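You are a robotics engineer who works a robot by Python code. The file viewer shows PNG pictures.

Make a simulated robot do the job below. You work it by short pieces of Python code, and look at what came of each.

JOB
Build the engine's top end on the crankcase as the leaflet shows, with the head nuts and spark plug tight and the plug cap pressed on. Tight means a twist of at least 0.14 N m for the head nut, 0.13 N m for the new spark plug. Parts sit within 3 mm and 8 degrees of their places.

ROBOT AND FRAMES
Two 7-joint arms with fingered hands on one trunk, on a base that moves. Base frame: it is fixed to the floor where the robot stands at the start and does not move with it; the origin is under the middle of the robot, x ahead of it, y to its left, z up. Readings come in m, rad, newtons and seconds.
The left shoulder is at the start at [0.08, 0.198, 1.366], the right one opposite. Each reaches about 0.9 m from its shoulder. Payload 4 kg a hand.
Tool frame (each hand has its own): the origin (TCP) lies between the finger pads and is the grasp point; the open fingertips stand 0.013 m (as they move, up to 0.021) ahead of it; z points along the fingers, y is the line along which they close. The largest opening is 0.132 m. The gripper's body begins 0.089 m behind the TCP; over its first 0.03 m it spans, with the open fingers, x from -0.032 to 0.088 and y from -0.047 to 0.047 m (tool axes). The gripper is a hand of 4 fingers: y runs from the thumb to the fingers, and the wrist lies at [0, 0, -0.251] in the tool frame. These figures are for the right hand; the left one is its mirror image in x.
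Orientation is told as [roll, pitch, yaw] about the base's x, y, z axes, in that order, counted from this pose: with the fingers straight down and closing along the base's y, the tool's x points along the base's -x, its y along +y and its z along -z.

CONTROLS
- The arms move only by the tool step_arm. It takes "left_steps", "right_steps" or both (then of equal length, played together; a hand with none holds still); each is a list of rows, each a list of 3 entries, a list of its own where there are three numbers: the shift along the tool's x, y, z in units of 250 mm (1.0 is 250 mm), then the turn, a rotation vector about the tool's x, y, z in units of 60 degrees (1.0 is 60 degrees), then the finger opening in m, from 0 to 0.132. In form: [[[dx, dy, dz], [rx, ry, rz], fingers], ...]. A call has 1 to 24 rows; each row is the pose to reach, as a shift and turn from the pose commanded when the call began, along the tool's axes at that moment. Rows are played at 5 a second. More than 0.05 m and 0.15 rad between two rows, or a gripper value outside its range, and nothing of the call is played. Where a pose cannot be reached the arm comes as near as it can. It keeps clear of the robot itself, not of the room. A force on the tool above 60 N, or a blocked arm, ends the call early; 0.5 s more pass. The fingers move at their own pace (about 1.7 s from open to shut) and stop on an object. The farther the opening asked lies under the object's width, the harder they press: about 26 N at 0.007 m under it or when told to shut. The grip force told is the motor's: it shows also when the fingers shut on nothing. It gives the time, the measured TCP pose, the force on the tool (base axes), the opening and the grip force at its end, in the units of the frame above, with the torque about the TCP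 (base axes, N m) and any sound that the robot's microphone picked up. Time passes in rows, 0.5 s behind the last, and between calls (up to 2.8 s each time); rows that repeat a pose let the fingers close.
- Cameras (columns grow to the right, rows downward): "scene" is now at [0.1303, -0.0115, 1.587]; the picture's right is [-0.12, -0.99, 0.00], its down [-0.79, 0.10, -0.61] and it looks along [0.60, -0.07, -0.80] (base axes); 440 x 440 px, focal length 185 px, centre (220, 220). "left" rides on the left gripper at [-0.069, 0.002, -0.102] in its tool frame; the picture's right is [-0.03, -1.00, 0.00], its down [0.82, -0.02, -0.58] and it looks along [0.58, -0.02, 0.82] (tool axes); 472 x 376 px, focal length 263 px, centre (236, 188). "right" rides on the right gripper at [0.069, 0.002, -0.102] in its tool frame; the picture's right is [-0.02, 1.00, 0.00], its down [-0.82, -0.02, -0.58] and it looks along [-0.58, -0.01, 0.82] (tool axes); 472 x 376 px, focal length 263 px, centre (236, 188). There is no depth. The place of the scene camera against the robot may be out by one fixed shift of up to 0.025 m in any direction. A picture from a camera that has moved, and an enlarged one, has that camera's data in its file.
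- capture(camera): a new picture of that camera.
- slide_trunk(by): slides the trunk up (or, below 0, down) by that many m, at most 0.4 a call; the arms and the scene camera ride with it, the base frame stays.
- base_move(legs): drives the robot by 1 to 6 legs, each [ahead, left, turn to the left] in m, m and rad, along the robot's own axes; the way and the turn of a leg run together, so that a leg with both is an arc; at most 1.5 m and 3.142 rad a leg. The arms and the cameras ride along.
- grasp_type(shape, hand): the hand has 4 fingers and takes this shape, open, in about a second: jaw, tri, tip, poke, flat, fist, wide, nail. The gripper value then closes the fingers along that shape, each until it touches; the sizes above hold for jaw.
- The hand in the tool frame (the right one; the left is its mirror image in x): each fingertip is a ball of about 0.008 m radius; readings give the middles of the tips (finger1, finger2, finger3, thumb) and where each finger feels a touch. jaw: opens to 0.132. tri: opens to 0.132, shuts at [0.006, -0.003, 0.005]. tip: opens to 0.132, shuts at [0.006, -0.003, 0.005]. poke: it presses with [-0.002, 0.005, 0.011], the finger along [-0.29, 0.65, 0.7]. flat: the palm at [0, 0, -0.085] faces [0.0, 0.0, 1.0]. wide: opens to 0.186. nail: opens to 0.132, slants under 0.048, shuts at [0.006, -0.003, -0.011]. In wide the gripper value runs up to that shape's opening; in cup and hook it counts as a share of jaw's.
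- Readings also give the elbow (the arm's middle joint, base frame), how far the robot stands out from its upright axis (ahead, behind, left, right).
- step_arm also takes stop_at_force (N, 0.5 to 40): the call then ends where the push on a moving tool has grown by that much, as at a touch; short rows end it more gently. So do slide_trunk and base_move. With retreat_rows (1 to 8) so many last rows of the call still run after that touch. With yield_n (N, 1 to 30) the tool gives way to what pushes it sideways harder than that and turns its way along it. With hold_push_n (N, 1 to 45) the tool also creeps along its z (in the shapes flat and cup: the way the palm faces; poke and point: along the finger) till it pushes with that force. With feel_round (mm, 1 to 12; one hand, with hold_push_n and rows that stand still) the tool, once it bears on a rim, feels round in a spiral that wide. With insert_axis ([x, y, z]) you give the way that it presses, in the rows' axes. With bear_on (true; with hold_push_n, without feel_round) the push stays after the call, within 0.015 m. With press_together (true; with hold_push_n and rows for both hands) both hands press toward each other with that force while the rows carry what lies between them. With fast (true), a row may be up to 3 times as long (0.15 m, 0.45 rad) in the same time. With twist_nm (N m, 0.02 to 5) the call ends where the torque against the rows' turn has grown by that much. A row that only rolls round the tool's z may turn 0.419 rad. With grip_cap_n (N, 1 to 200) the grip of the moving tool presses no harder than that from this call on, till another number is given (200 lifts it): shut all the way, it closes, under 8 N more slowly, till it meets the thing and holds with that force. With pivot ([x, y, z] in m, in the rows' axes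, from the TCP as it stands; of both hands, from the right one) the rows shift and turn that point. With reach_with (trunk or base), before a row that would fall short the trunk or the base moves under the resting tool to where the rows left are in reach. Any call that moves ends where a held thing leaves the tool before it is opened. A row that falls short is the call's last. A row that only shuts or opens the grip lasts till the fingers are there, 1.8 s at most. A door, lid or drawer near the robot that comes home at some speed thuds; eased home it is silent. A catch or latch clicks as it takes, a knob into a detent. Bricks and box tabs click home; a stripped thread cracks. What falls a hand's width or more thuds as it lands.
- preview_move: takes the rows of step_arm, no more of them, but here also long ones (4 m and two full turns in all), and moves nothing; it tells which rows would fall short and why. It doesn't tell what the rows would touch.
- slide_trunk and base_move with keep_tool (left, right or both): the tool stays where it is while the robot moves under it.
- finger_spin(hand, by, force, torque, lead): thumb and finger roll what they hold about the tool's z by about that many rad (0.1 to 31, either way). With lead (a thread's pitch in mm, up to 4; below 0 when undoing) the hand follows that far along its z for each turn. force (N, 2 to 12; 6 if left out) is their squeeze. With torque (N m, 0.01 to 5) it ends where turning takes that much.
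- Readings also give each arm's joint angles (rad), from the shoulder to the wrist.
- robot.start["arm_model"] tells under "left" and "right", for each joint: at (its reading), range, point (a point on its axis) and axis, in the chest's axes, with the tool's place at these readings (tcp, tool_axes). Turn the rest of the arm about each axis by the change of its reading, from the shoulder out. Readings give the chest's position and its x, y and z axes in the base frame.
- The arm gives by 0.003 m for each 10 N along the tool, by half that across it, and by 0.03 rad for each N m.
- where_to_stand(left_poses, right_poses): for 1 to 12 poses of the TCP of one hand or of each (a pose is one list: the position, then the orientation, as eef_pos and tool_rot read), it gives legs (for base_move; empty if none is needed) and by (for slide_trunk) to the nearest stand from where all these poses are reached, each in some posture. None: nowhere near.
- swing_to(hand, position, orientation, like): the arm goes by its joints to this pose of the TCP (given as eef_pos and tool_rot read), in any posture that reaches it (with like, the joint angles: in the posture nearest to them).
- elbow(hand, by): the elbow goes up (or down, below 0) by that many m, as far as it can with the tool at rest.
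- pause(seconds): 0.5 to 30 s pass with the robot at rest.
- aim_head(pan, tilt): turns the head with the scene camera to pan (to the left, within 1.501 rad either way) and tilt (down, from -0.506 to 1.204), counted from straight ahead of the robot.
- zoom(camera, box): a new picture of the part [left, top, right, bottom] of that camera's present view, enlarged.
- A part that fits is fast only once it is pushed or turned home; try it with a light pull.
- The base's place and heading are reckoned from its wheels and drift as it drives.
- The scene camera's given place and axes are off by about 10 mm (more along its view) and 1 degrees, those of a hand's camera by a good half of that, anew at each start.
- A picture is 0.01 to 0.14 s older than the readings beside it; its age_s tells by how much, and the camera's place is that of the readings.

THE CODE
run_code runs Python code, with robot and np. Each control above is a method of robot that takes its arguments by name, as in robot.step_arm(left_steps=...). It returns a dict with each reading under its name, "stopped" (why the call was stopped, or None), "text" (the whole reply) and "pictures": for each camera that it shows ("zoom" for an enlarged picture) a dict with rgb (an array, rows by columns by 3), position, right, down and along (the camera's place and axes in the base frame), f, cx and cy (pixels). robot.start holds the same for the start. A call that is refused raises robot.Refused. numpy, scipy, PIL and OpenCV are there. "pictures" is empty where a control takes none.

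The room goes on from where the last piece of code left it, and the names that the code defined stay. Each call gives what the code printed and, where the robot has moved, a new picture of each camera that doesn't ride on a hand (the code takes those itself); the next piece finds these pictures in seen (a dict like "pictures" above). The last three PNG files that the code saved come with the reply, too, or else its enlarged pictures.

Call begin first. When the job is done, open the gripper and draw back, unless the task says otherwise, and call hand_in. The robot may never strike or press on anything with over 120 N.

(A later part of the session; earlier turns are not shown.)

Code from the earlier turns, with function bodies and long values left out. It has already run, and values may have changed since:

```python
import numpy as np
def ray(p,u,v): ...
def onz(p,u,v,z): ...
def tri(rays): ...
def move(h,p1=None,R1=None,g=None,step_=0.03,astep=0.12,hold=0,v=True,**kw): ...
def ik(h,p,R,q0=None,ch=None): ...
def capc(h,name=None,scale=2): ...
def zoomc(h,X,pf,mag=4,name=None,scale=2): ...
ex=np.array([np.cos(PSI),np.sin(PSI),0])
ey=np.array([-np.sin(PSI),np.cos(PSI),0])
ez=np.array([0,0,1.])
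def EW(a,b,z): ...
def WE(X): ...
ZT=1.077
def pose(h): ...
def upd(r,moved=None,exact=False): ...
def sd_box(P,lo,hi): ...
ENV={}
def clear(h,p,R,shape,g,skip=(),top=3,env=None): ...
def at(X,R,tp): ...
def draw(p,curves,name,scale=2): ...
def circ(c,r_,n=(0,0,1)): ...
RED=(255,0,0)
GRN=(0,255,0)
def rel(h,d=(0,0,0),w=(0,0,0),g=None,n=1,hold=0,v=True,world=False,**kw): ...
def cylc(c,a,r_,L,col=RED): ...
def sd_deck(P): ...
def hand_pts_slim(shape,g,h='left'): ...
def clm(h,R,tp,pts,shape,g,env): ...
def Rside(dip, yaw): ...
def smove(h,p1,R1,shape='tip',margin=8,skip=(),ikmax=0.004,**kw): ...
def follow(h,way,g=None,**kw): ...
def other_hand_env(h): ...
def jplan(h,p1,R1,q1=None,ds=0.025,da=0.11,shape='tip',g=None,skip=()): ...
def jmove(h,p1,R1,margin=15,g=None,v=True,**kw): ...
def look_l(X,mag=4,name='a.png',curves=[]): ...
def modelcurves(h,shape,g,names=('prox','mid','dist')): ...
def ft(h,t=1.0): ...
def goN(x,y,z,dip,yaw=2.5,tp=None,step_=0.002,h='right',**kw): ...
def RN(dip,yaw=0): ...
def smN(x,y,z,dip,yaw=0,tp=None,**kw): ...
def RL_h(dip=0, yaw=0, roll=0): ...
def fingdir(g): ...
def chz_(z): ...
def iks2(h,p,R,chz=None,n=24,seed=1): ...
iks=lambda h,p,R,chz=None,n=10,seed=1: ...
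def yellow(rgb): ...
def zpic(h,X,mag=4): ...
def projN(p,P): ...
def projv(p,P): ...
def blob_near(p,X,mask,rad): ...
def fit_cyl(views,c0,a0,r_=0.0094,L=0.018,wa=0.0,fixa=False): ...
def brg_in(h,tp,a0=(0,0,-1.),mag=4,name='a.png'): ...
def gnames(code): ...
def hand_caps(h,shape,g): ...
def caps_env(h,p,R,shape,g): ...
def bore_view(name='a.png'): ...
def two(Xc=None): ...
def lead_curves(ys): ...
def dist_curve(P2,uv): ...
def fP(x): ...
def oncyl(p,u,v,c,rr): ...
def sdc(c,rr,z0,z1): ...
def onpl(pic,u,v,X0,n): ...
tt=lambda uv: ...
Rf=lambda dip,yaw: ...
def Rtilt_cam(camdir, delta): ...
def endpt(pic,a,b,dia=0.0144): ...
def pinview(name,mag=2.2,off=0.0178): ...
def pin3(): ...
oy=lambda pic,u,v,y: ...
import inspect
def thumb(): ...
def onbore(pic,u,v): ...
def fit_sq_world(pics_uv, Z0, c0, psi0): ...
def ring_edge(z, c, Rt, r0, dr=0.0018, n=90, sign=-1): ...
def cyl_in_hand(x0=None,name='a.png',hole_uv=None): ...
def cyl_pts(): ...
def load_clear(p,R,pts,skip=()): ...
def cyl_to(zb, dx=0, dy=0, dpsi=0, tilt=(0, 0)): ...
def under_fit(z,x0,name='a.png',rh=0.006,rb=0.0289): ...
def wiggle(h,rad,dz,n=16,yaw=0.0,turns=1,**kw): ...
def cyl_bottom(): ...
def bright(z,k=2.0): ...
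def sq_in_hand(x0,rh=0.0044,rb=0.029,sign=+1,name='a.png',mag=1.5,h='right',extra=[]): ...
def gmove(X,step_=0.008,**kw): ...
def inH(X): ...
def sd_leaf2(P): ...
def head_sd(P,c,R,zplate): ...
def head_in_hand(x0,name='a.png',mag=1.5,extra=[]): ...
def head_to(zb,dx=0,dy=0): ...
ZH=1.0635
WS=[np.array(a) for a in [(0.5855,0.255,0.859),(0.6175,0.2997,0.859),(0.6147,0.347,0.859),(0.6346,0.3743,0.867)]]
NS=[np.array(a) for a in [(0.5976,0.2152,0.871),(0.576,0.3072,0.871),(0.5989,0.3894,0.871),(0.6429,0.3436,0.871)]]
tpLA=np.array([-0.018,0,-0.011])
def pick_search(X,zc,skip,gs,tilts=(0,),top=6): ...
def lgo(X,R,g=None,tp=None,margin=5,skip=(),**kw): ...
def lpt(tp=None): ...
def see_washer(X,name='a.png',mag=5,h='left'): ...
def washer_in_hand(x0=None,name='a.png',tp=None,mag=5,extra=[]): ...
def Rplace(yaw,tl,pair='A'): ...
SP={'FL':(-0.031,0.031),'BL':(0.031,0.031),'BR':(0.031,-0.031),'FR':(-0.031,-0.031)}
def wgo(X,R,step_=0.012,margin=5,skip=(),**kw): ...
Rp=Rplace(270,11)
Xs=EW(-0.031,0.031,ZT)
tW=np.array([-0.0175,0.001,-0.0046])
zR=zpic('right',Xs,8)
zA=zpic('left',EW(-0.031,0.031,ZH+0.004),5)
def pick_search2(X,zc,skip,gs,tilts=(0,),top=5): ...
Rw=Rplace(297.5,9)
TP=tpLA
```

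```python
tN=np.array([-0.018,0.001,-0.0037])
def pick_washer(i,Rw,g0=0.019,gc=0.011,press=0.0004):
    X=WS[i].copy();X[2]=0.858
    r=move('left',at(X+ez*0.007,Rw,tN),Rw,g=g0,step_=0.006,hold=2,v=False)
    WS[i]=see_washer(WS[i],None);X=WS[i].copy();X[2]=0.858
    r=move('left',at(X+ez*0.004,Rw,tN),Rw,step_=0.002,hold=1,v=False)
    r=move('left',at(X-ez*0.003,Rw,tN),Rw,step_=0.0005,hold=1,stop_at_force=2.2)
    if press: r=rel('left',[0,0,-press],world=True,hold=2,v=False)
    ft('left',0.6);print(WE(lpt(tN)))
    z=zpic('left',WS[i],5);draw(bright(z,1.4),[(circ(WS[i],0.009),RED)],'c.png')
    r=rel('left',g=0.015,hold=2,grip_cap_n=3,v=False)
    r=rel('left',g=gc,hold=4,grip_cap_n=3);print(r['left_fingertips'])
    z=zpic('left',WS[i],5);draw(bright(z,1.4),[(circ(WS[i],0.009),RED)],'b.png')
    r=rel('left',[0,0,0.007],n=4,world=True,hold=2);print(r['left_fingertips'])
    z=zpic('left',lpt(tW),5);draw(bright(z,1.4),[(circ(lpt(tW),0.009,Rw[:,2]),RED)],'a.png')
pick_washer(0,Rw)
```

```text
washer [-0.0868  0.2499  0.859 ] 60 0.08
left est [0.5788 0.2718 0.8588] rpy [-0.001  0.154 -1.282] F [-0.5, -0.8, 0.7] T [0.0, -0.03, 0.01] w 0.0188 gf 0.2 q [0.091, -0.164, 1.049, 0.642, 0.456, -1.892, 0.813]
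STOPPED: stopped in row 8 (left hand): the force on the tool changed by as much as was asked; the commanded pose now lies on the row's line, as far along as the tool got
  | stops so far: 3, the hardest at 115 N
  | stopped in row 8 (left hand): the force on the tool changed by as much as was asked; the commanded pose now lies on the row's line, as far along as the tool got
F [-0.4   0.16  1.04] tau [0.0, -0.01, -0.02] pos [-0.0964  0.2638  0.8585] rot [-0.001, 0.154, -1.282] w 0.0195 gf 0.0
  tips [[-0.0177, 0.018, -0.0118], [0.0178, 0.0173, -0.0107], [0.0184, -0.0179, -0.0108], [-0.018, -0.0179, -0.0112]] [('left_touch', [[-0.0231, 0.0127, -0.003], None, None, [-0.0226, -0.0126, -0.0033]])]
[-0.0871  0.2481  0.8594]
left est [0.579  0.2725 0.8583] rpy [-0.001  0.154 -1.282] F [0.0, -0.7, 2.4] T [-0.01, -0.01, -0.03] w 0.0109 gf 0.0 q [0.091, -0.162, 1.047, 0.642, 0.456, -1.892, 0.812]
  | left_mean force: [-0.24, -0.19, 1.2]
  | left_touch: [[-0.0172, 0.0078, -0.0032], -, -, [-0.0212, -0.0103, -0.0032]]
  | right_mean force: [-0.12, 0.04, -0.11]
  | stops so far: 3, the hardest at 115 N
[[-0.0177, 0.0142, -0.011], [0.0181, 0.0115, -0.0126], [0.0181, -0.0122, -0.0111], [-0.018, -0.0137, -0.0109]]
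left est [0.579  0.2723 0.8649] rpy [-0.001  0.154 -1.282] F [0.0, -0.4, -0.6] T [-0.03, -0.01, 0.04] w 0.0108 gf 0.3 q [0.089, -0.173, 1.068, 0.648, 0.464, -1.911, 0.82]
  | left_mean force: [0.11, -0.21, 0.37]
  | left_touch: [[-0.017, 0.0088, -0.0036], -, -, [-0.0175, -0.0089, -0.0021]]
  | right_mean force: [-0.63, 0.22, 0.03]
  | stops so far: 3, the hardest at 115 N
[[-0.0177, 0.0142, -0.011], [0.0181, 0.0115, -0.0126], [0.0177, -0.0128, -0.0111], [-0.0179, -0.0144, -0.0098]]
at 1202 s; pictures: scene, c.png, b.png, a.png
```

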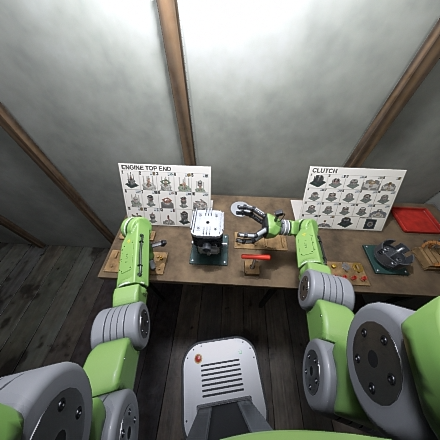

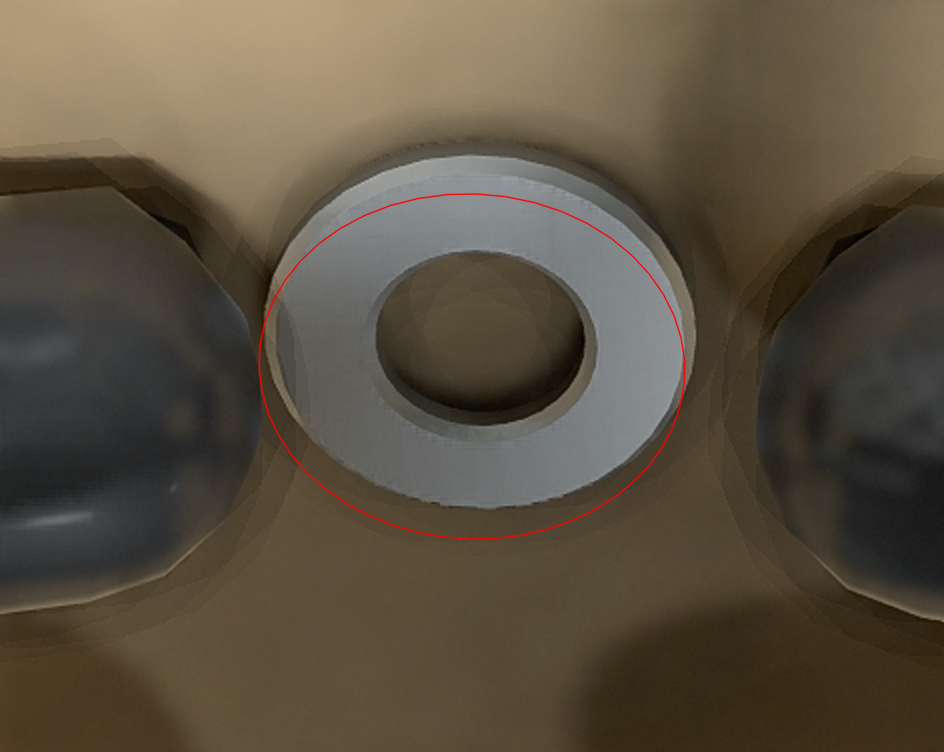

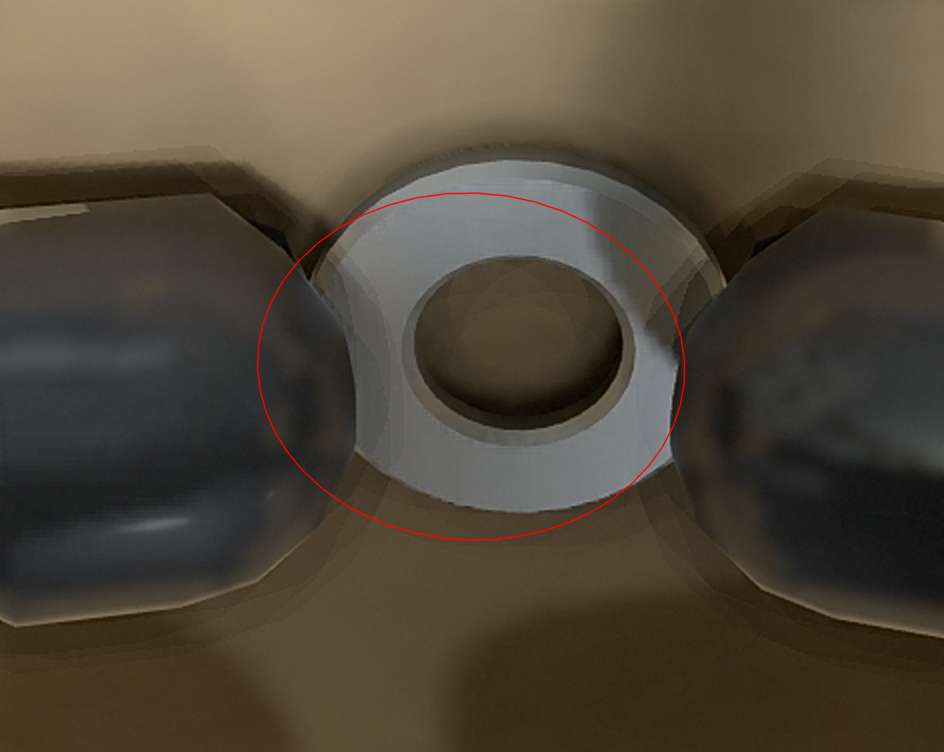

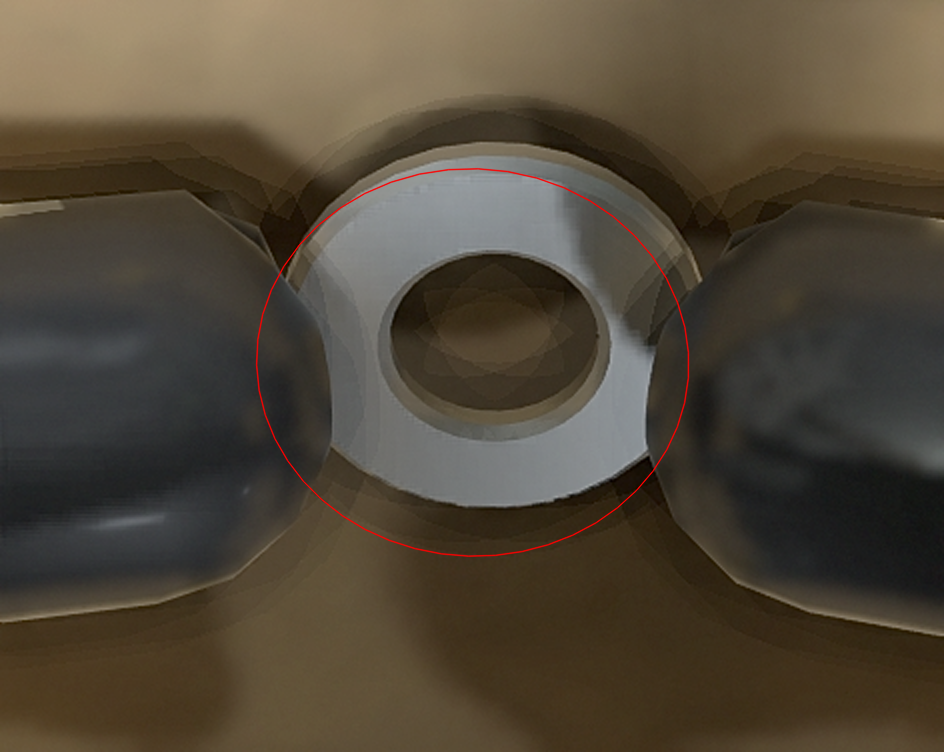

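```python
r=robot.pause(seconds=3);upd(r);print(r['left_gripper_width'],r['left_grip_force'],r.get('left_touch'))
def carry_washer(s_,yaw):
    global Rp,Xs,zA,zR
    p,R=pose('left');X0=lpt(tW)
    wgo(X0+ez*0.035,R,0.008,margin=-5,skip=('w0','w1','w2','board'))
    Rp=Rplace(yaw,11)
    Rm=Rplace(270,5) if yaw==270 else Rplace(180,5)
    wgo(EW(-0.035,0.165,0.92),Rm)
    wgo(EW(-0.02,0.165,1.105),Rp if yaw==270 else Rplace(120,11))
    wgo(EW(*SP[s_],1.105),Rp)
    wgo(EW(*SP[s_],ZT+0.009),Rp,0.005,hold=1)
    Xs=EW(*SP[s_],ZT);look_w(0.004)
def look_w(dz=0.0):
    global zA,zR
    zA=zpic('left',Xs+ez*dz,5);draw(bright(zA,1.3),[(circ(Xs,0.003),GRN),(circ(lpt(tW),0.009,Rp[:,2]),RED)],'a.png')
    zR=zpic('right',Xs+ez*dz,8);draw(bright(zR,1.5),[(circ(Xs,0.003),GRN),(circ(lpt(tW),0.009,Rp[:,2]),RED)],'b.png')
if r.get('left_touch') and r['left_touch'][0] is not None:
    carry_washer('BL',270)
```

```text
0.0108 0.3 [[-0.0163, 0.0085, -0.0042], None, None, [-0.0171, -0.0092, -0.0028]]
[-0.0872  0.2486  0.9019] 0.0108 0.4 [[-0.0169, 0.0087, -0.0045], None, None, [-0.0179, -0.0097, -0.0029]]
[-0.0345  0.1648  0.9206] 0.0108 0.7 [[-0.0168, 0.0093, -0.0044], None, None, [-0.0182, -0.0088, -0.0032]]
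[-0.0192  0.1643  1.1038] 0.0108 0.3 [[-0.0171, 0.0083, -0.004], None, None, [-0.0186, -0.0091, -0.003]]
[0.0312 0.031  1.1054] 0.0108 0.7 [[-0.0165, 0.0085, -0.0042], None, None, [-0.0188, -0.0093, -0.003]]
[0.0308 0.0312 1.0856] 0.0108 0.7 [[-0.0173, 0.0083, -0.0036], None, None, [-0.0186, -0.009, -0.0025]]
at 1217 s; pictures: scene, a.png, b.png
```

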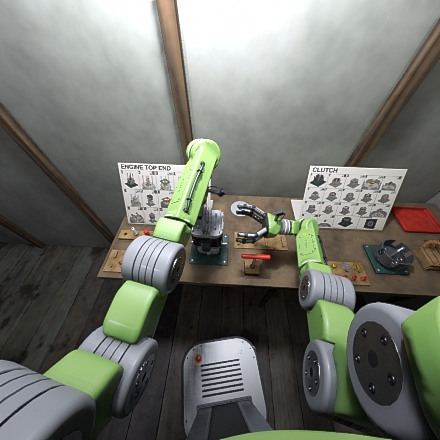

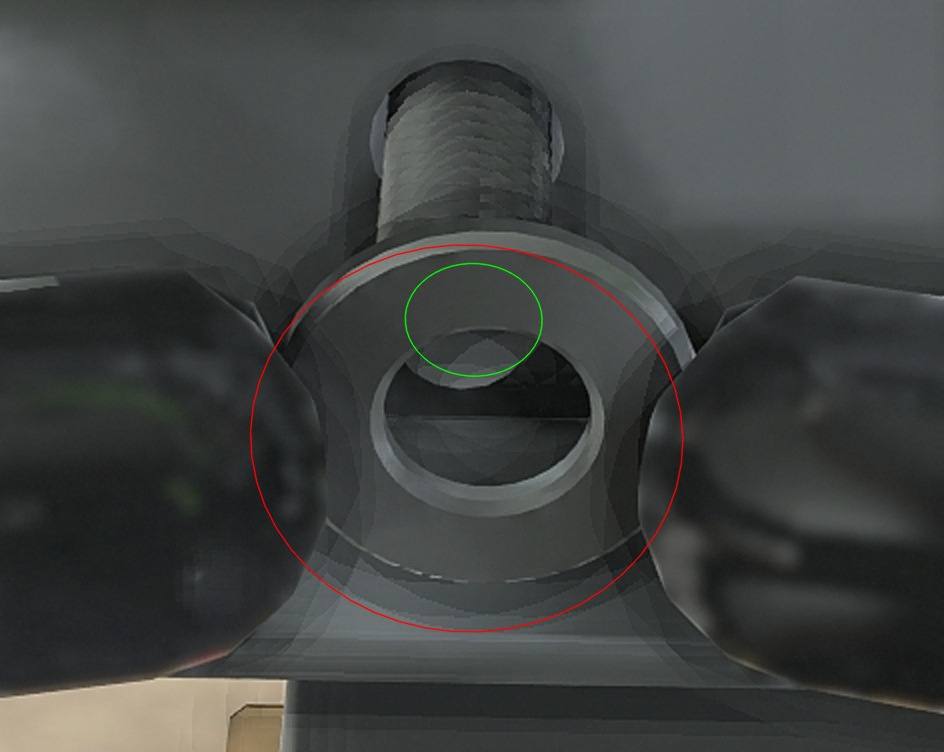

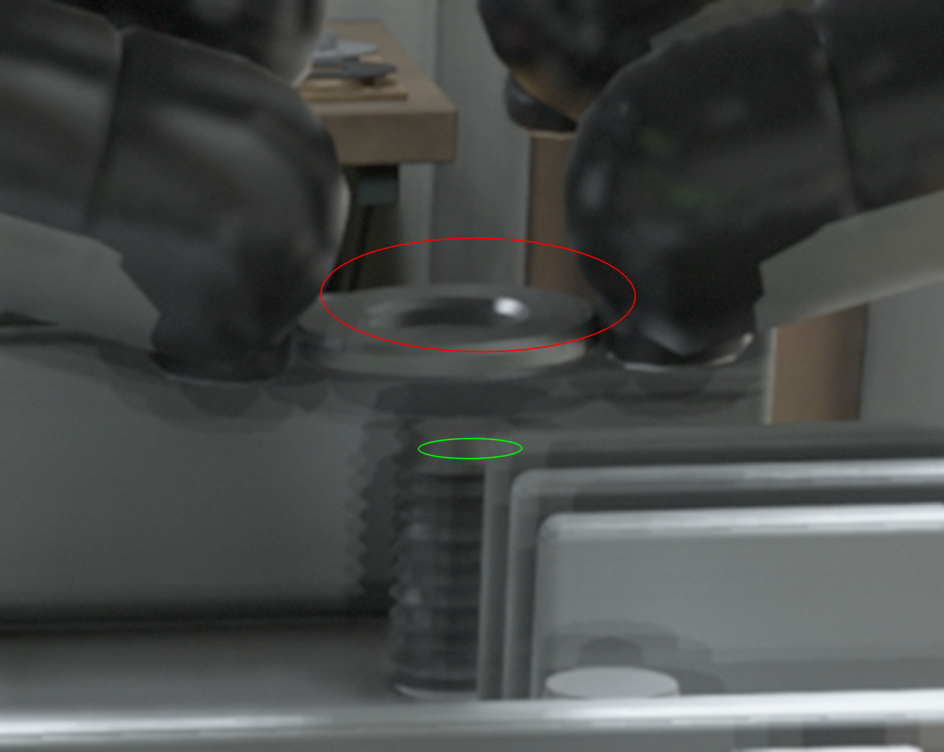

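```python
def thread_washer(uvL,uvR,uvBase,depth=0.0012):
    global tW
    Y,e_=tri([ray(zA,uvL[0]/2,uvL[1]/2),ray(zR,uvR[0]/2,uvR[1]/2)]);Yl=onz(zA,uvL[0]/2,uvL[1]/2,Y[2])
    Bs=onz(zA,uvBase[0]/2,uvBase[1]/2,ZH);print('washer',np.round(WE(Yl),4),e_,'stud base',np.round(WE(Bs),4))
    p,R=pose('left');tW=R.T@(Yl-p);print('tW',tW)
    tgt=0.5*(Bs+Xs);tgt[2]=ZT
    r=move('left',at(tgt+ez*0.0045,R,tW),R,step_=0.002,hold=2,v=False)
    r=move('left',at(tgt-ez*depth,R,tW),R,step_=0.0007,hold=2,stop_at_force=2.5)
    print(WE(lpt(tW)));look_w()
thread_washer((488,421),(447,312),(467,140))
```

```text
washer [0.0303 0.0306 1.0845] [0.00047182395664701016, 0.0004718239566470121] stud base [0.0315 0.0304 1.0635]
tW [-0.0184  0.0001 -0.0038]
left est [0.6633 0.0368 1.0758] rpy [ 0.001  0.192 -1.762] F [0.1, -0.5, -0.7] T [0.0, 0.02, 0.0] w 0.0108 gf 0.5 q [-0.398, 0.361, 1.22, 0.253, 0.695, -2.375, 1.047]
  | left_mean force: [0.25, 0.11, 0.08]
  | left_touch: [[-0.0162, 0.0078, -0.0048], -, -, [-0.0191, -0.0094, -0.0028]]
  | right_mean force: [-0.19, 0.15, -0.24]
  | stops so far: 3, the hardest at 115 N
[0.0311 0.0304 1.0761]
at 1220 s; pictures: scene, a.png, b.png
```

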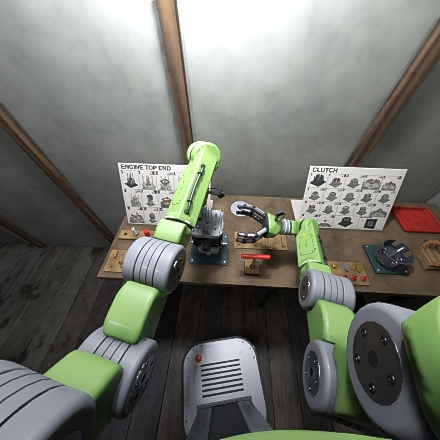

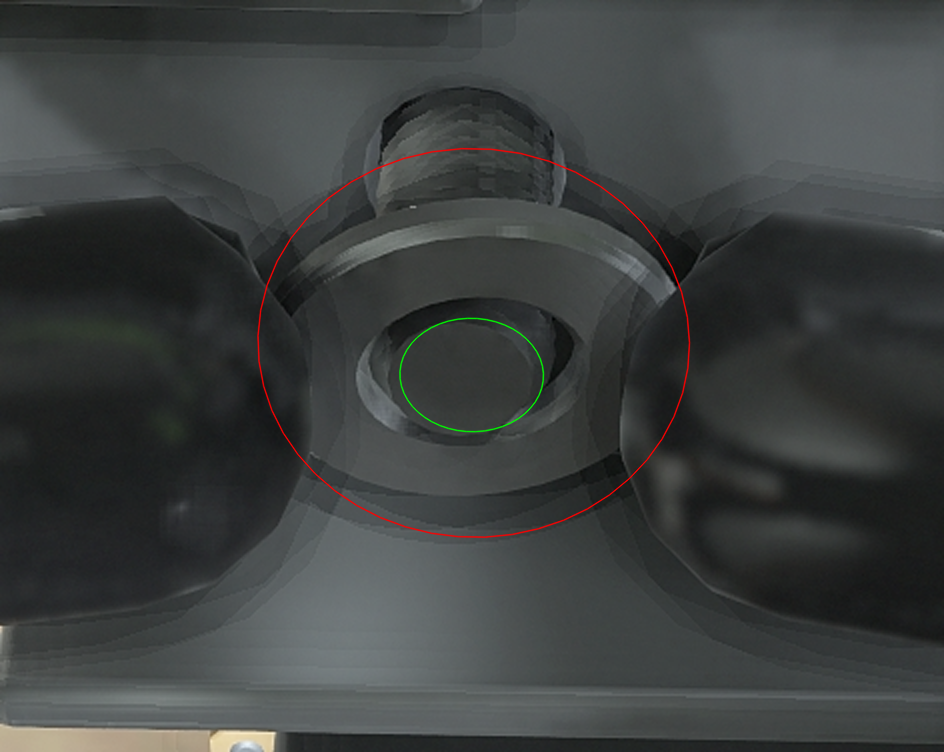

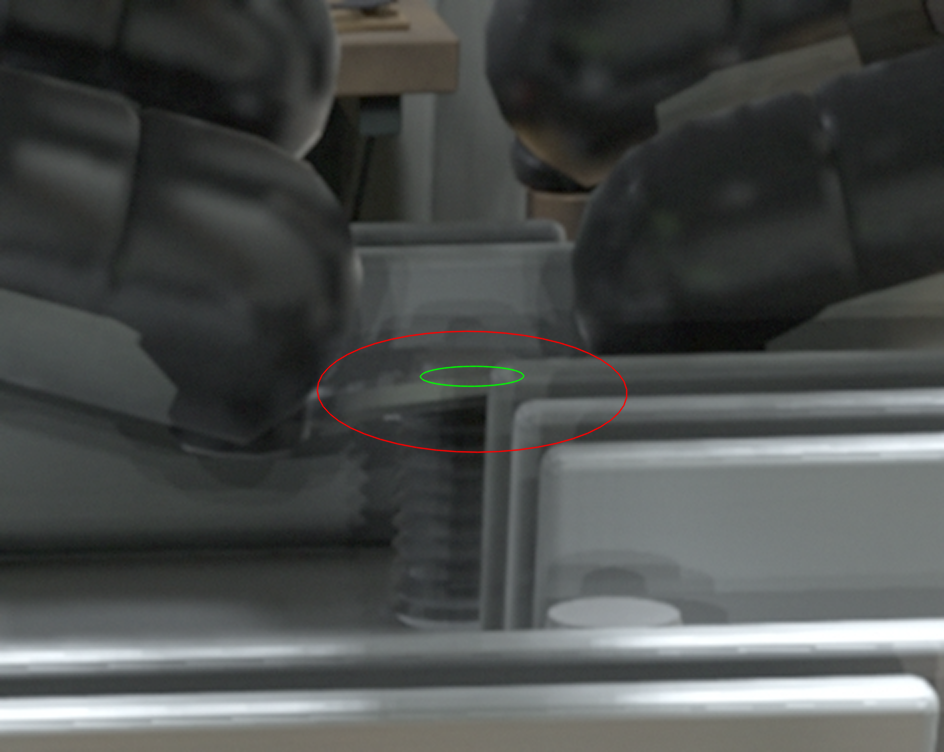

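```python
def release_washer(s_):
    r=rel('left',g=0.024,hold=3,v=False);print(r['stopped'])
    r=rel('left',[0,0,0.03],n=4,world=True,hold=1,v=False)
    zA=zpic('left',EW(*SP[s_],ZH+0.004),5);draw(bright(zA,1.3),[(circ(EW(*SP[s_],ZH+0.002),0.009),RED)],'a.png')
    zR=zpic('right',EW(*SP[s_],ZH+0.008),7);draw(bright(zR,1.5),[],'b.png')
release_washer('BL')
```

```text
None
at 1223 s; pictures: scene, a.png, b.png
```

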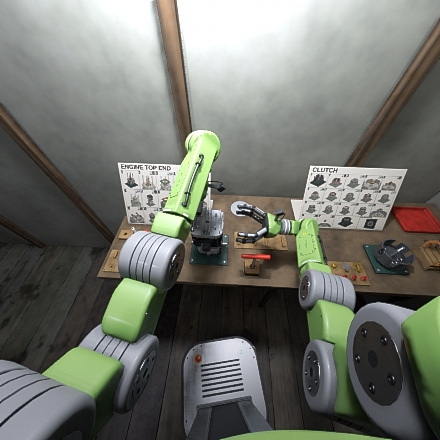

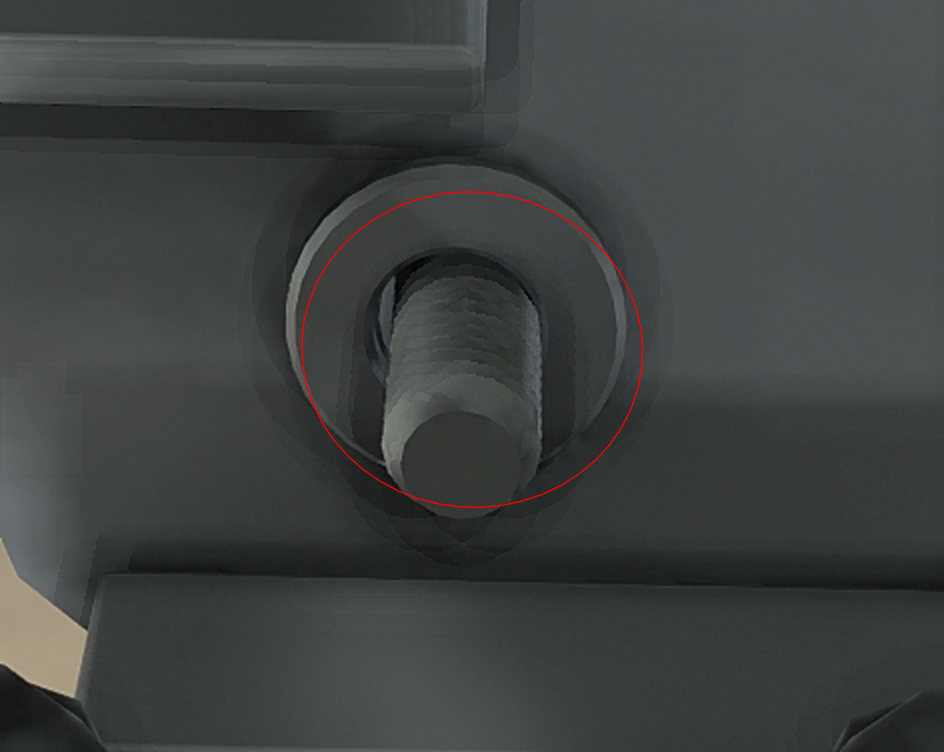

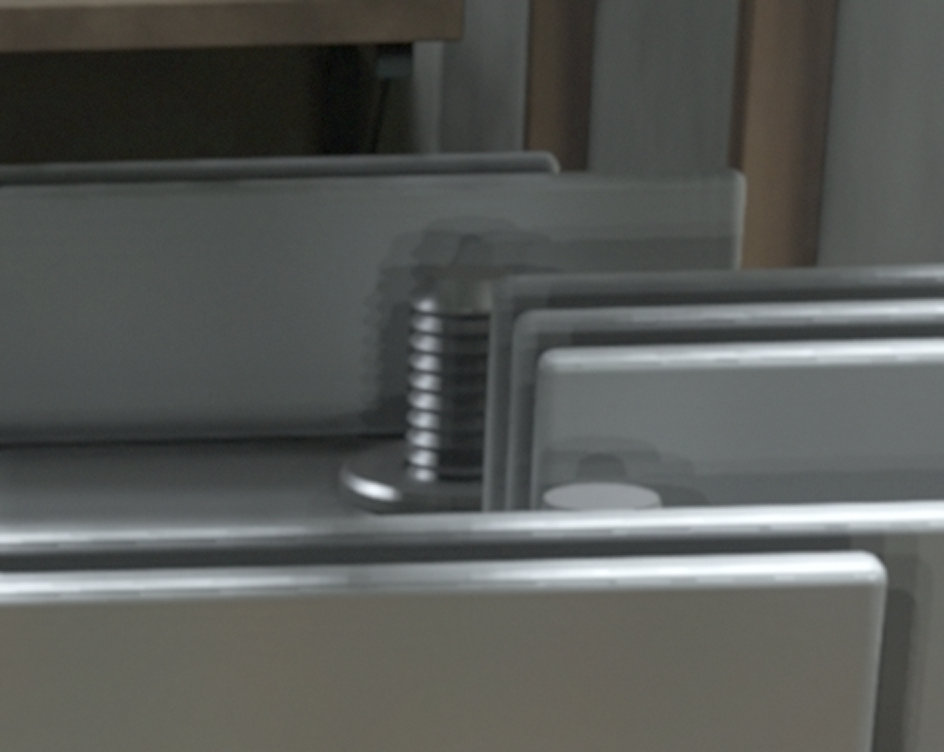

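```python
del ENV['w0'];tW=np.array([-0.018,0.0005,-0.0042])
r=lgo(EW(-0.02,0.16,1.11),Rp,tp=tpLA,g=0.03,v=False)
Rl=Rplace(270,0)
r=lgo(EW(-0.08,0.335,0.93),Rl,tp=tpLA,g=0.07,hold=1)
pf=capc('left','c.png')
zn2=zoomc('left',NS[1],pf,9);draw(zn2,[(circ(NS[1],0.0043),RED)],'a.png')
zn4=zoomc('left',NS[3],pf,9);draw(zn4,[(circ(NS[3],0.0043),RED)],'b.png')
```

```text
left est [0.6114 0.3569 0.9195] rpy [ 0.001  0.    -1.759] F [-0.9, -0.2, 0.8] T [-0.01, 0.01, 0.0] w 0.0697 gf 0.2 q [0.346, 0.01, 1.087, 0.559, 0.681, -2.032, 0.15]
  | stops so far: 3, the hardest at 115 N
at 1227 s; pictures: scene, c.png, a.png, b.png
```

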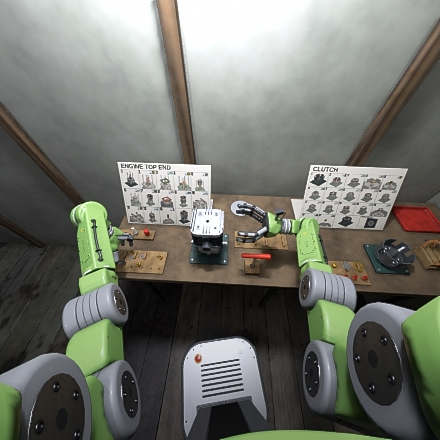

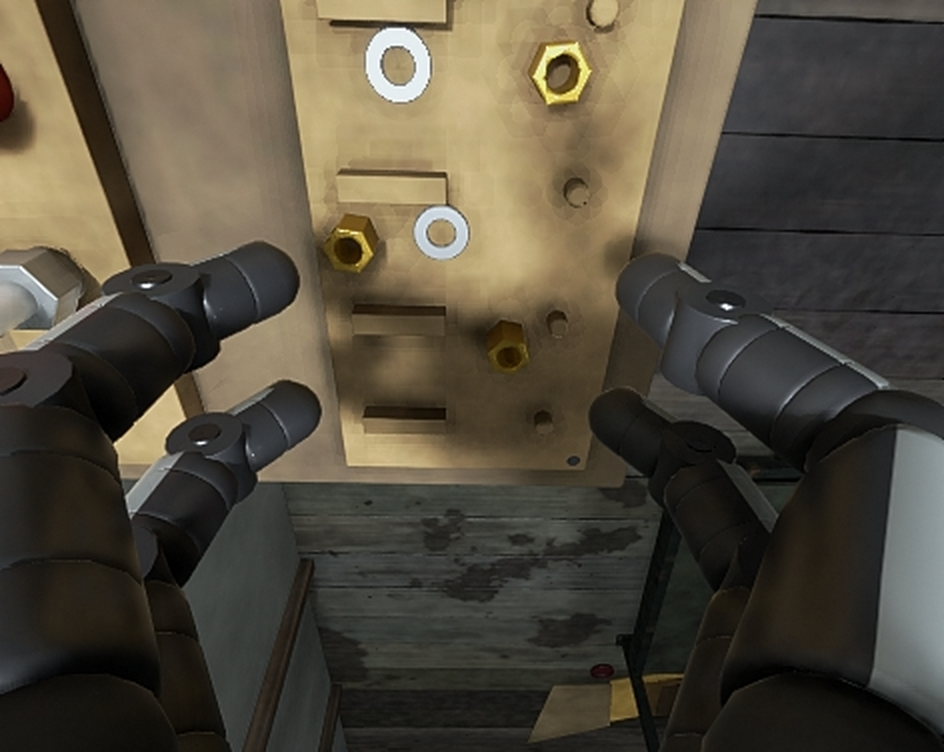

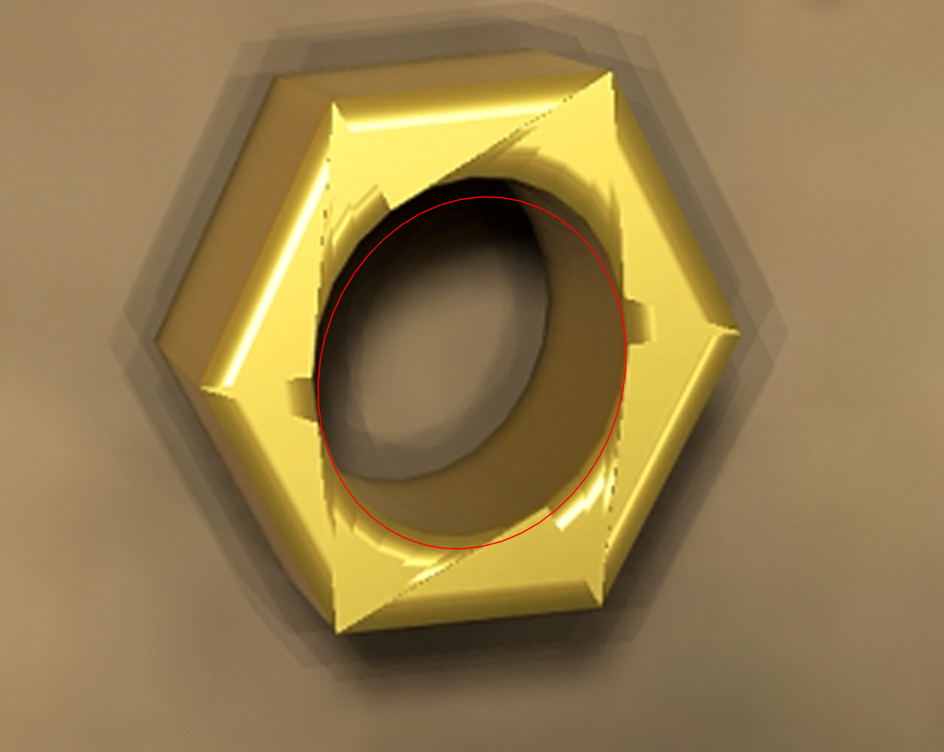

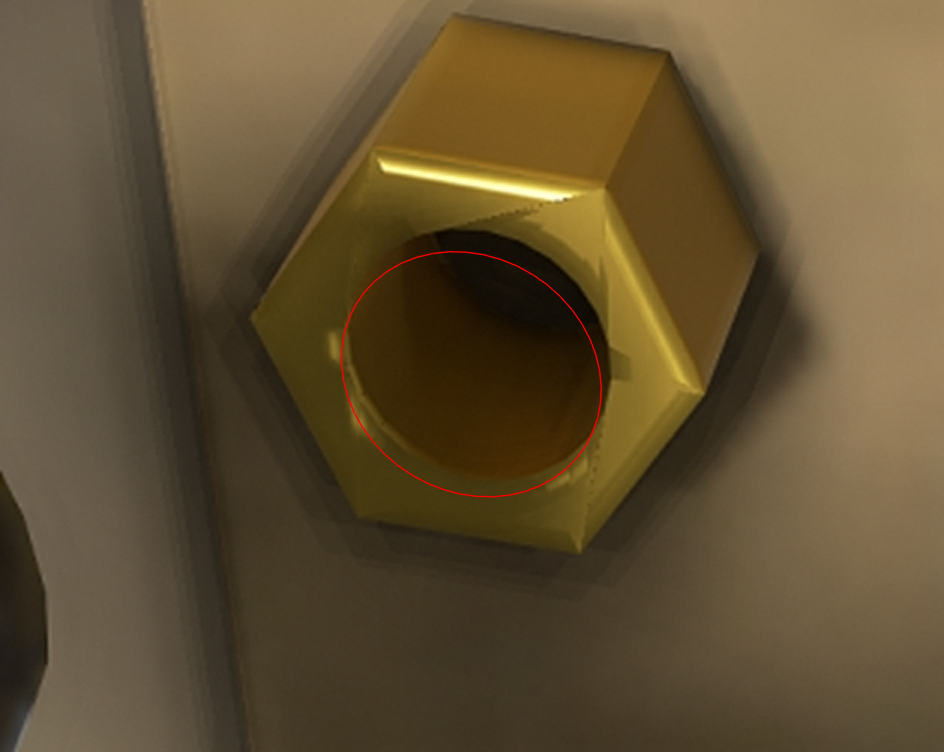

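```python
ENV['rail3']=lambda P: sd_box(WE(P),[-0.077,0.416,0.857],[-0.046,0.424,0.8655])
ENV['peg5']=sdc(EW(-0.115,0.4096,0),0.0035,0.857,0.864)
def hexfit(pic,uvs,Z):
    P=np.array([onz(pic,u/2,v/2,Z) for u,v in uvs]);c=P.mean(0);E=WE(P)-WE(c)
    ang=np.angle(np.sum(np.exp(6j*np.arctan2(E[:,1],E[:,0]))))/6
    print('centre',np.round(WE(c),4),'R',round(np.linalg.norm(E,axis=1).mean(),4),'corner angle (E, deg)',round(np.degrees(ang),1));return c,np.degrees(ang)
NA={}
NS[1],NA[1]=hexfit(zn2,[(202,389),(333,101),(612,71),(741,333),(603,605),(337,634)],0.871)
NS[3],NA[3]=hexfit(zn4,[(251,318),(375,148),(607,188),(702,393),(582,553),(357,516)],0.871)
# hand yaw y closes along engine angle y+90 ; flats' normals at corner+30+60k
def nut_search(i,zc=0.868,tilts=(0,8,14,20),gs=(0.021,0.012)):
    keys=[k for k in ENV if k!='n%d'%(i+1) and k.startswith(('n','w','peg','big','rail','block')) and k!='wrench'];env={k:ENV[k] for k in keys};out=[]
    for k in range(6):
        yaw=(NA[i]+30+60*k-90)%360
        for tl in tilts:
            R=Rplace(yaw,tl);p=at(np.array([NS[i][0],NS[i][1],zc]),R,tpLA)
            c=min(clear('left',p,R,'nail',g,(),1,env)[0] for g in gs);out.append((round(yaw,1),tl,c))
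    for k in range(6): print('  ',[(float(o[0]),o[1],o[2][0],o[2][1]) for o in out[k*len(tilts):(k+1)*len(tilts)]])
for i in (1,3): print(i);nut_search(i)
```

```text
centre [-0.1057  0.2978  0.871 ] R 0.0075 corner angle (E, deg) 7.1
centre [-0.0473  0.3458  0.871 ] R 0.0075 corner angle (E, deg) -8.8
1
   [(307.1, 0, -4.0, 'peg2'), (307.1, 8, -4.0, 'peg2'), (307.1, 14, -4.0, 'peg2'), (307.1, 20, -4.0, 'peg2')]
   [(7.1, 0, 0.9, 'peg3'), (7.1, 8, 1.1, 'peg3'), (7.1, 14, 1.2, 'peg3'), (7.1, 20, 1.2, 'peg3')]
   [(67.1, 0, -0.5, 'rail0'), (67.1, 8, -0.6, 'rail0'), (67.1, 14, -0.7, 'rail0'), (67.1, 20, -0.9, 'rail0')]
   [(127.1, 0, -5.0, 'rail0'), (127.1, 8, -4.0, 'peg2'), (127.1, 14, -4.0, 'peg2'), (127.1, 20, -4.0, 'peg2')]
   [(187.1, 0, -5.0, 'rail0'), (187.1, 8, 0.0, 'rail0'), (187.1, 14, 0.5, 'peg3'), (187.1, 20, 0.3, 'peg3')]
   [(247.1, 0, -4.7, 'rail1'), (247.1, 8, -0.4, 'rail0'), (247.1, 14, -0.4, 'rail0'), (247.1, 20, -0.4, 'rail0')]
3
   [(291.2, 0, -5.0, 'rail2'), (291.2, 8, -2.1, 'rail1'), (291.2, 14, -2.2, 'rail1'), (291.2, 20, -2.4, 'rail1')]
   [(351.2, 0, -5.0, 'rail1'), (351.2, 8, -5.0, 'rail1'), (351.2, 14, -5.0, 'rail1'), (351.2, 20, -5.0, 'rail1')]
   [(51.2, 0, -3.5, 'rail1'), (51.2, 8, 0.6, 'rail1'), (51.2, 14, 1.3, 'rail2'), (51.2, 20, 0.9, 'rail2')]
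   [(111.2, 0, -2.0, 'rail1'), (111.2, 8, -1.9, 'rail1'), (111.2, 14, -1.9, 'rail1'), (111.2, 20, -1.9, 'rail1')]
   [(171.2, 0, -5.0, 'rail1'), (171.2, 8, -5.0, 'rail1'), (171.2, 14, -5.0, 'rail1'), (171.2, 20, -5.0, 'rail1')]
   [(231.2, 0, 1.5, 'rail2'), (231.2, 8, 2.0, 'rail1'), (231.2, 14, 2.0, 'rail1'), (231.2, 20, 2.0, 'rail1')]
at 1227 s; pictures: none, as the robot has not moved
```

```python
tA=np.array([-0.0178,0.0005,-0.011])
def see_nut(i,name='a.png',mag=5):
    X=NS[i];z=zpic('left',X,mag);zz=bright(z,1.5);c=X.copy()
    im=np.asarray(zz['rgb']).astype(np.float32)
    hexa=lambda c:np.array([c+0.0075*(np.cos(np.radians(NA[i]+60*k))*ex+np.sin(np.radians(NA[i]+60*k))*ey) for k in range(7)])
    p,R=pose('left')
    if name: draw(zz,[(circ(c,0.0043),RED),(hexa(c),RED)],name)
    return z
def pick_nut(i,yaw,tl,zc=0.8688,gc=0.009):
    global Rn
    Rn=Rplace(yaw,tl);X=np.array([NS[i][0],NS[i][1],zc])
    r=lgo(X+ez*0.04,Rn,tp=tA,g=0.022,v=False)
    r=lgo(X+ez*0.012,Rn,tp=tA,g=0.022,v=False,margin=1,skip=('n%d'%(i+1),),step_=0.01,hold=1)
    r=move('left',at(X,Rn,tA),Rn,step_=0.002,hold=2,stop_at_force=2.5)
    see_nut(i,'c.png')
    r=rel('left',g=0.015,hold=2,grip_cap_n=5,v=False)
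    r=rel('left',g=gc,hold=4,grip_cap_n=5);print(r['left_fingertips'])
    see_nut(i,'b.png')
    r=rel('left',[0,0,0.012],n=4,world=True,hold=2)
    NS[i]=NS[i]+ez*0.012;see_nut(i,'a.png')
pick_nut(3,231.2,10)
```

```text
left est [0.6568 0.3557 0.8608] rpy [-0.001  0.175 -2.438] F [0.4, -0.4, 1.8] T [0.01, 0.02, 0.01] w 0.0216 gf 0.1 q [0.276, 0.119, 0.784, 0.661, 0.436, -1.684, -0.623]
  | left_mean force: [0.06, -0.08, 0.92]
  | left_touch: [-, -, -, [-0.0177, -0.0375, -0.0075]]
  | right_mean force: [0.24, 0.54, 0.37]
  | stops so far: 3, the hardest at 115 N
left est [0.6567 0.3556 0.8606] rpy [-0.001  0.175 -2.438] F [-0.6, 0.9, 2.1] T [-0.01, 0.04, -0.02] w 0.009 gf 0.9 q [0.278, 0.119, 0.784, 0.661, 0.436, -1.684, -0.623]
  | left_mean force: [-0.02, 0.17, 0.42]
  | left_touch: [[-0.0173, 0.0057, -0.0117], -, -, [-0.0197, -0.0069, -0.0103]]
  | right_mean force: [0.16, 0.26, 0.12]
  | stops so far: 3, the hardest at 115 N
[[-0.0179, 0.0129, -0.0106], [0.0174, 0.0108, -0.012], [0.018, -0.0109, -0.0118], [-0.0194, -0.0142, -0.0109]]
left est [0.6566 0.3556 0.8727] rpy [-0.001  0.175 -2.438] F [-0.4, -0.7, -0.9] T [0.04, -0.03, -0.04] w 0.0091 gf 0.8 q [0.276, 0.099, 0.82, 0.675, 0.454, -1.724, -0.607]
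  | left_mean force: [-0.04, -0.19, -0.21]
  | left_touch: [[-0.0183, 0.0061, -0.0112], -, -, [-0.0198, -0.0071, -0.0096]]
  | right_mean force: [0.03, 0.32, 0.15]
  | stops so far: 3, the hardest at 115 N
at 1237 s; pictures: scene, c.png, b.png, a.png
```

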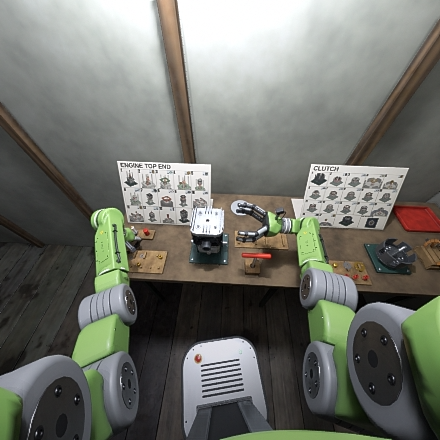

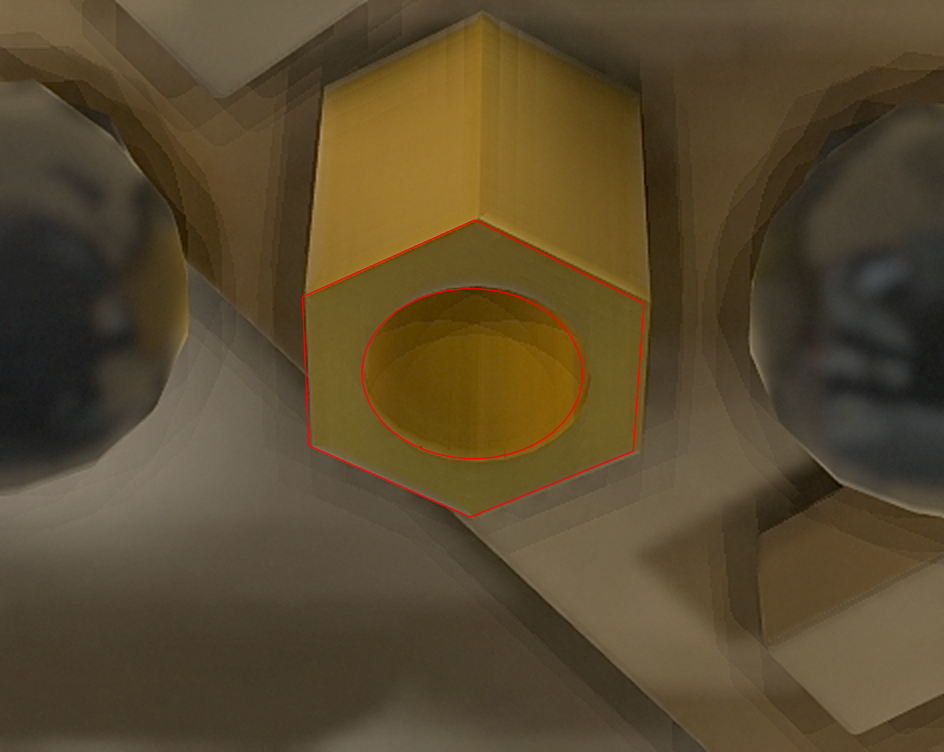

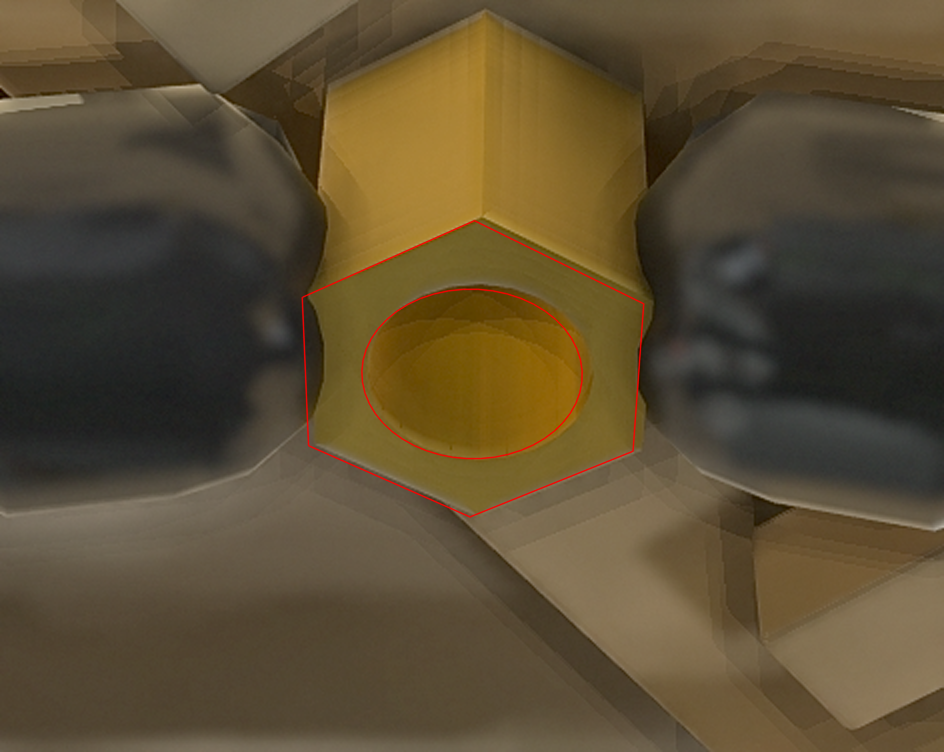

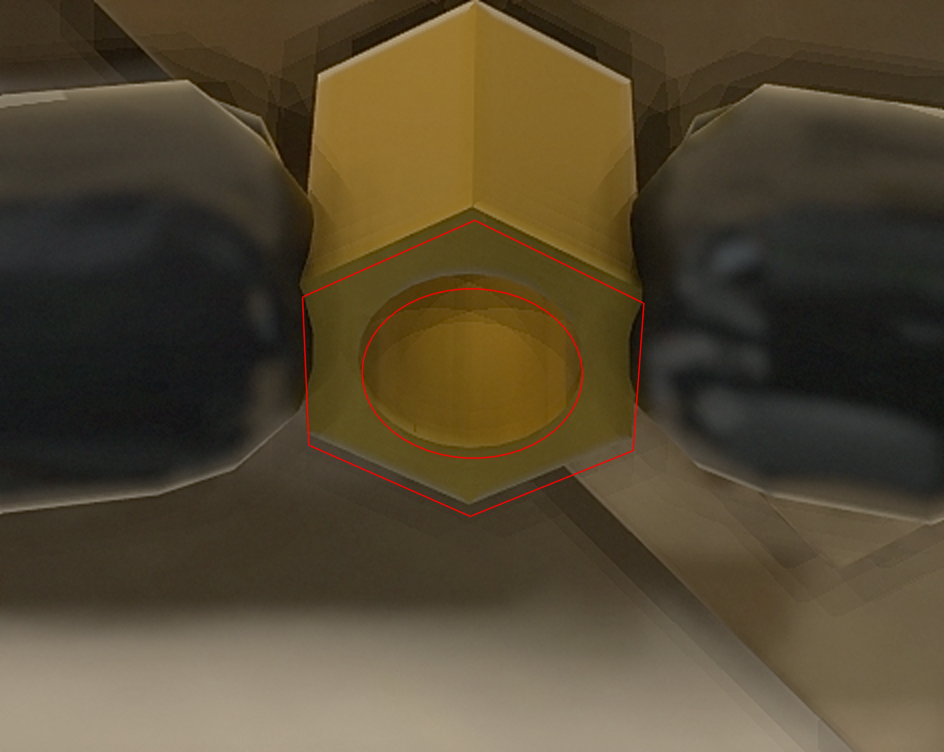

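```python
del ENV['n4']
ENV['baseplate']=lambda P: sd_box(WE(P),[-0.08,-0.087,0.85],[0.08,0.087,0.864])
res=[]
for xe in (-0.11,-0.08,-0.04,0.0,0.04):
  for ye in (0.13,0.15,0.165):
    for yaw in (150,180,210,240,270):
        R=Rplace(yaw,10);p=at(EW(xe,ye,0.8618),R,tA)
        c=clear('left',p,R,'nail',0.024,('table',),1)[0];q,e=ik('left',p,R)
        res.append((c[0],xe,ye,yaw,c[1:],round(e,3),np.round(q[[1,3,5,6]],2)))
res.sort(key=lambda a:-a[0])
for r_ in res[:16]: print(r_)
```

```text
(27.1, 0.04, 0.165, 210, ('leaflet', 'mid'), np.float64(0.0), array([ 0.32,  0.53, -1.59, -0.65]))
(19.1, -0.11, 0.13, 270, ('board', 'dist'), np.float64(0.0), array([-0.4 ,  0.82, -1.92,  0.63]))
(16.3, 0.04, 0.15, 210, ('baseplate', 'mid'), np.float64(0.0), array([ 0.31,  0.53, -1.59, -0.62]))
(16.3, 0.04, 0.165, 180, ('crank', 'prox'), np.float64(0.0), array([ 0.32,  0.58, -1.58, -1.21]))
(15.6, 0.04, 0.165, 240, ('leaflet', 'prox'), np.float64(0.0), array([ 0.37,  0.45, -1.62, -0.08]))
(15.3, 0.0, 0.165, 180, ('crank', 'prox'), np.float64(0.0), array([ 0.09,  0.71, -1.67, -1.19]))
(12.1, -0.11, 0.13, 240, ('baseplate', 'mid'), np.float64(0.0), array([-0.43,  0.92, -1.83,  0.06]))
(11.0, 0.04, 0.165, 150, ('crank', 'prox'), np.float64(0.0), array([ 0.35,  0.59, -1.63, -1.75]))
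(9.4, 0.0, 0.165, 150, ('crank', 'prox'), np.float64(0.0), array([ 0.12,  0.73, -1.72, -1.72]))
(7.9, 0.04, 0.165, 270, ('cylE', 'cam'), np.float64(0.0), array([ 0.45,  0.35, -1.67,  0.48]))
(7.5, 0.0, 0.165, 210, ('board', 'mid'), np.float64(0.0), array([ 0.09,  0.67, -1.67, -0.63]))
(7.1, -0.04, 0.15, 150, ('baseplate', 'mid'), np.float64(0.0), array([-0.08,  0.86, -1.78, -1.67]))
(7.0, 0.0, 0.165, 270, ('board', 'dist'), np.float64(0.0), array([ 0.18,  0.49, -1.78,  0.51]))
(5.4, -0.08, 0.13, 240, ('crank', 'prox'), np.float64(0.0), array([-0.29,  0.83, -1.81,  0.05]))
(5.2, -0.11, 0.13, 150, ('baseplate', 'dist'), np.float64(0.0), array([-0.41,  1.08, -1.82, -1.61]))
(4.9, -0.11, 0.13, 210, ('baseplate', 'mid'), np.float64(0.0), array([-0.45,  1.01, -1.77, -0.52]))
at 1237 s; pictures: none, as the robot has not moved
```

```python
def park_nut(i,xe,ye,yaw0,yaw,tl,zc):
    R=Rplace(yaw,tl)
    r=rel('left',[0,0,0.015],n=2,world=True,v=False)
    r=lgo(EW(xe,ye,0.895),R,tp=tA,step_=0.012,astep=0.08,margin=4,v=False)
    r=lgo(EW(xe,ye,zc+0.003),R,tp=tA,step_=0.004,margin=2,v=False,hold=1);print(r.get('left_touch'))
    r=move('left',at(EW(xe,ye,zc),R,tA),R,step_=0.0007,hold=2,stop_at_force=2.5)
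    NA[i]=(NA[i]+yaw-yaw0+30)%60-30;NS[i]=EW(xe,ye,0.864)
    see_nut(i,'b.png')
    r=rel('left',g=0.022,hold=3,v=False)
    r=rel('left',[0,0,0.03],n=5,world=True,hold=1,v=False)
    ENV['n%d'%(i+1)]=sdc(NS[i],0.0075,0.85,0.864)
    return see_nut(i,'a.png')
zn4=park_nut(3,0.04,0.17,231.2,210,10,0.8700-0.0073)
```

```text
[[-0.0183, 0.0056, -0.0116], None, None, [-0.0199, -0.0063, -0.0101]]
left est [0.713  0.1608 0.855 ] rpy [ 0.001  0.175 -2.808] F [0.0, -0.4, -0.1] T [0.04, 0.0, 0.0] w 0.0091 gf 1.0 q [-0.096, 0.304, 0.654, 0.538, 0.396, -1.588, -0.656]
  | left_mean force: [0.21, 0.29, -0.28]
  | left_touch: [[-0.0177, 0.0064, -0.0116], -, -, [-0.0183, -0.0061, -0.0098]]
  | right_mean force: [-0.28, 0.09, -0.1]
  | stops so far: 3, the hardest at 115 N
at 1249 s; pictures: scene, b.png, a.png
```

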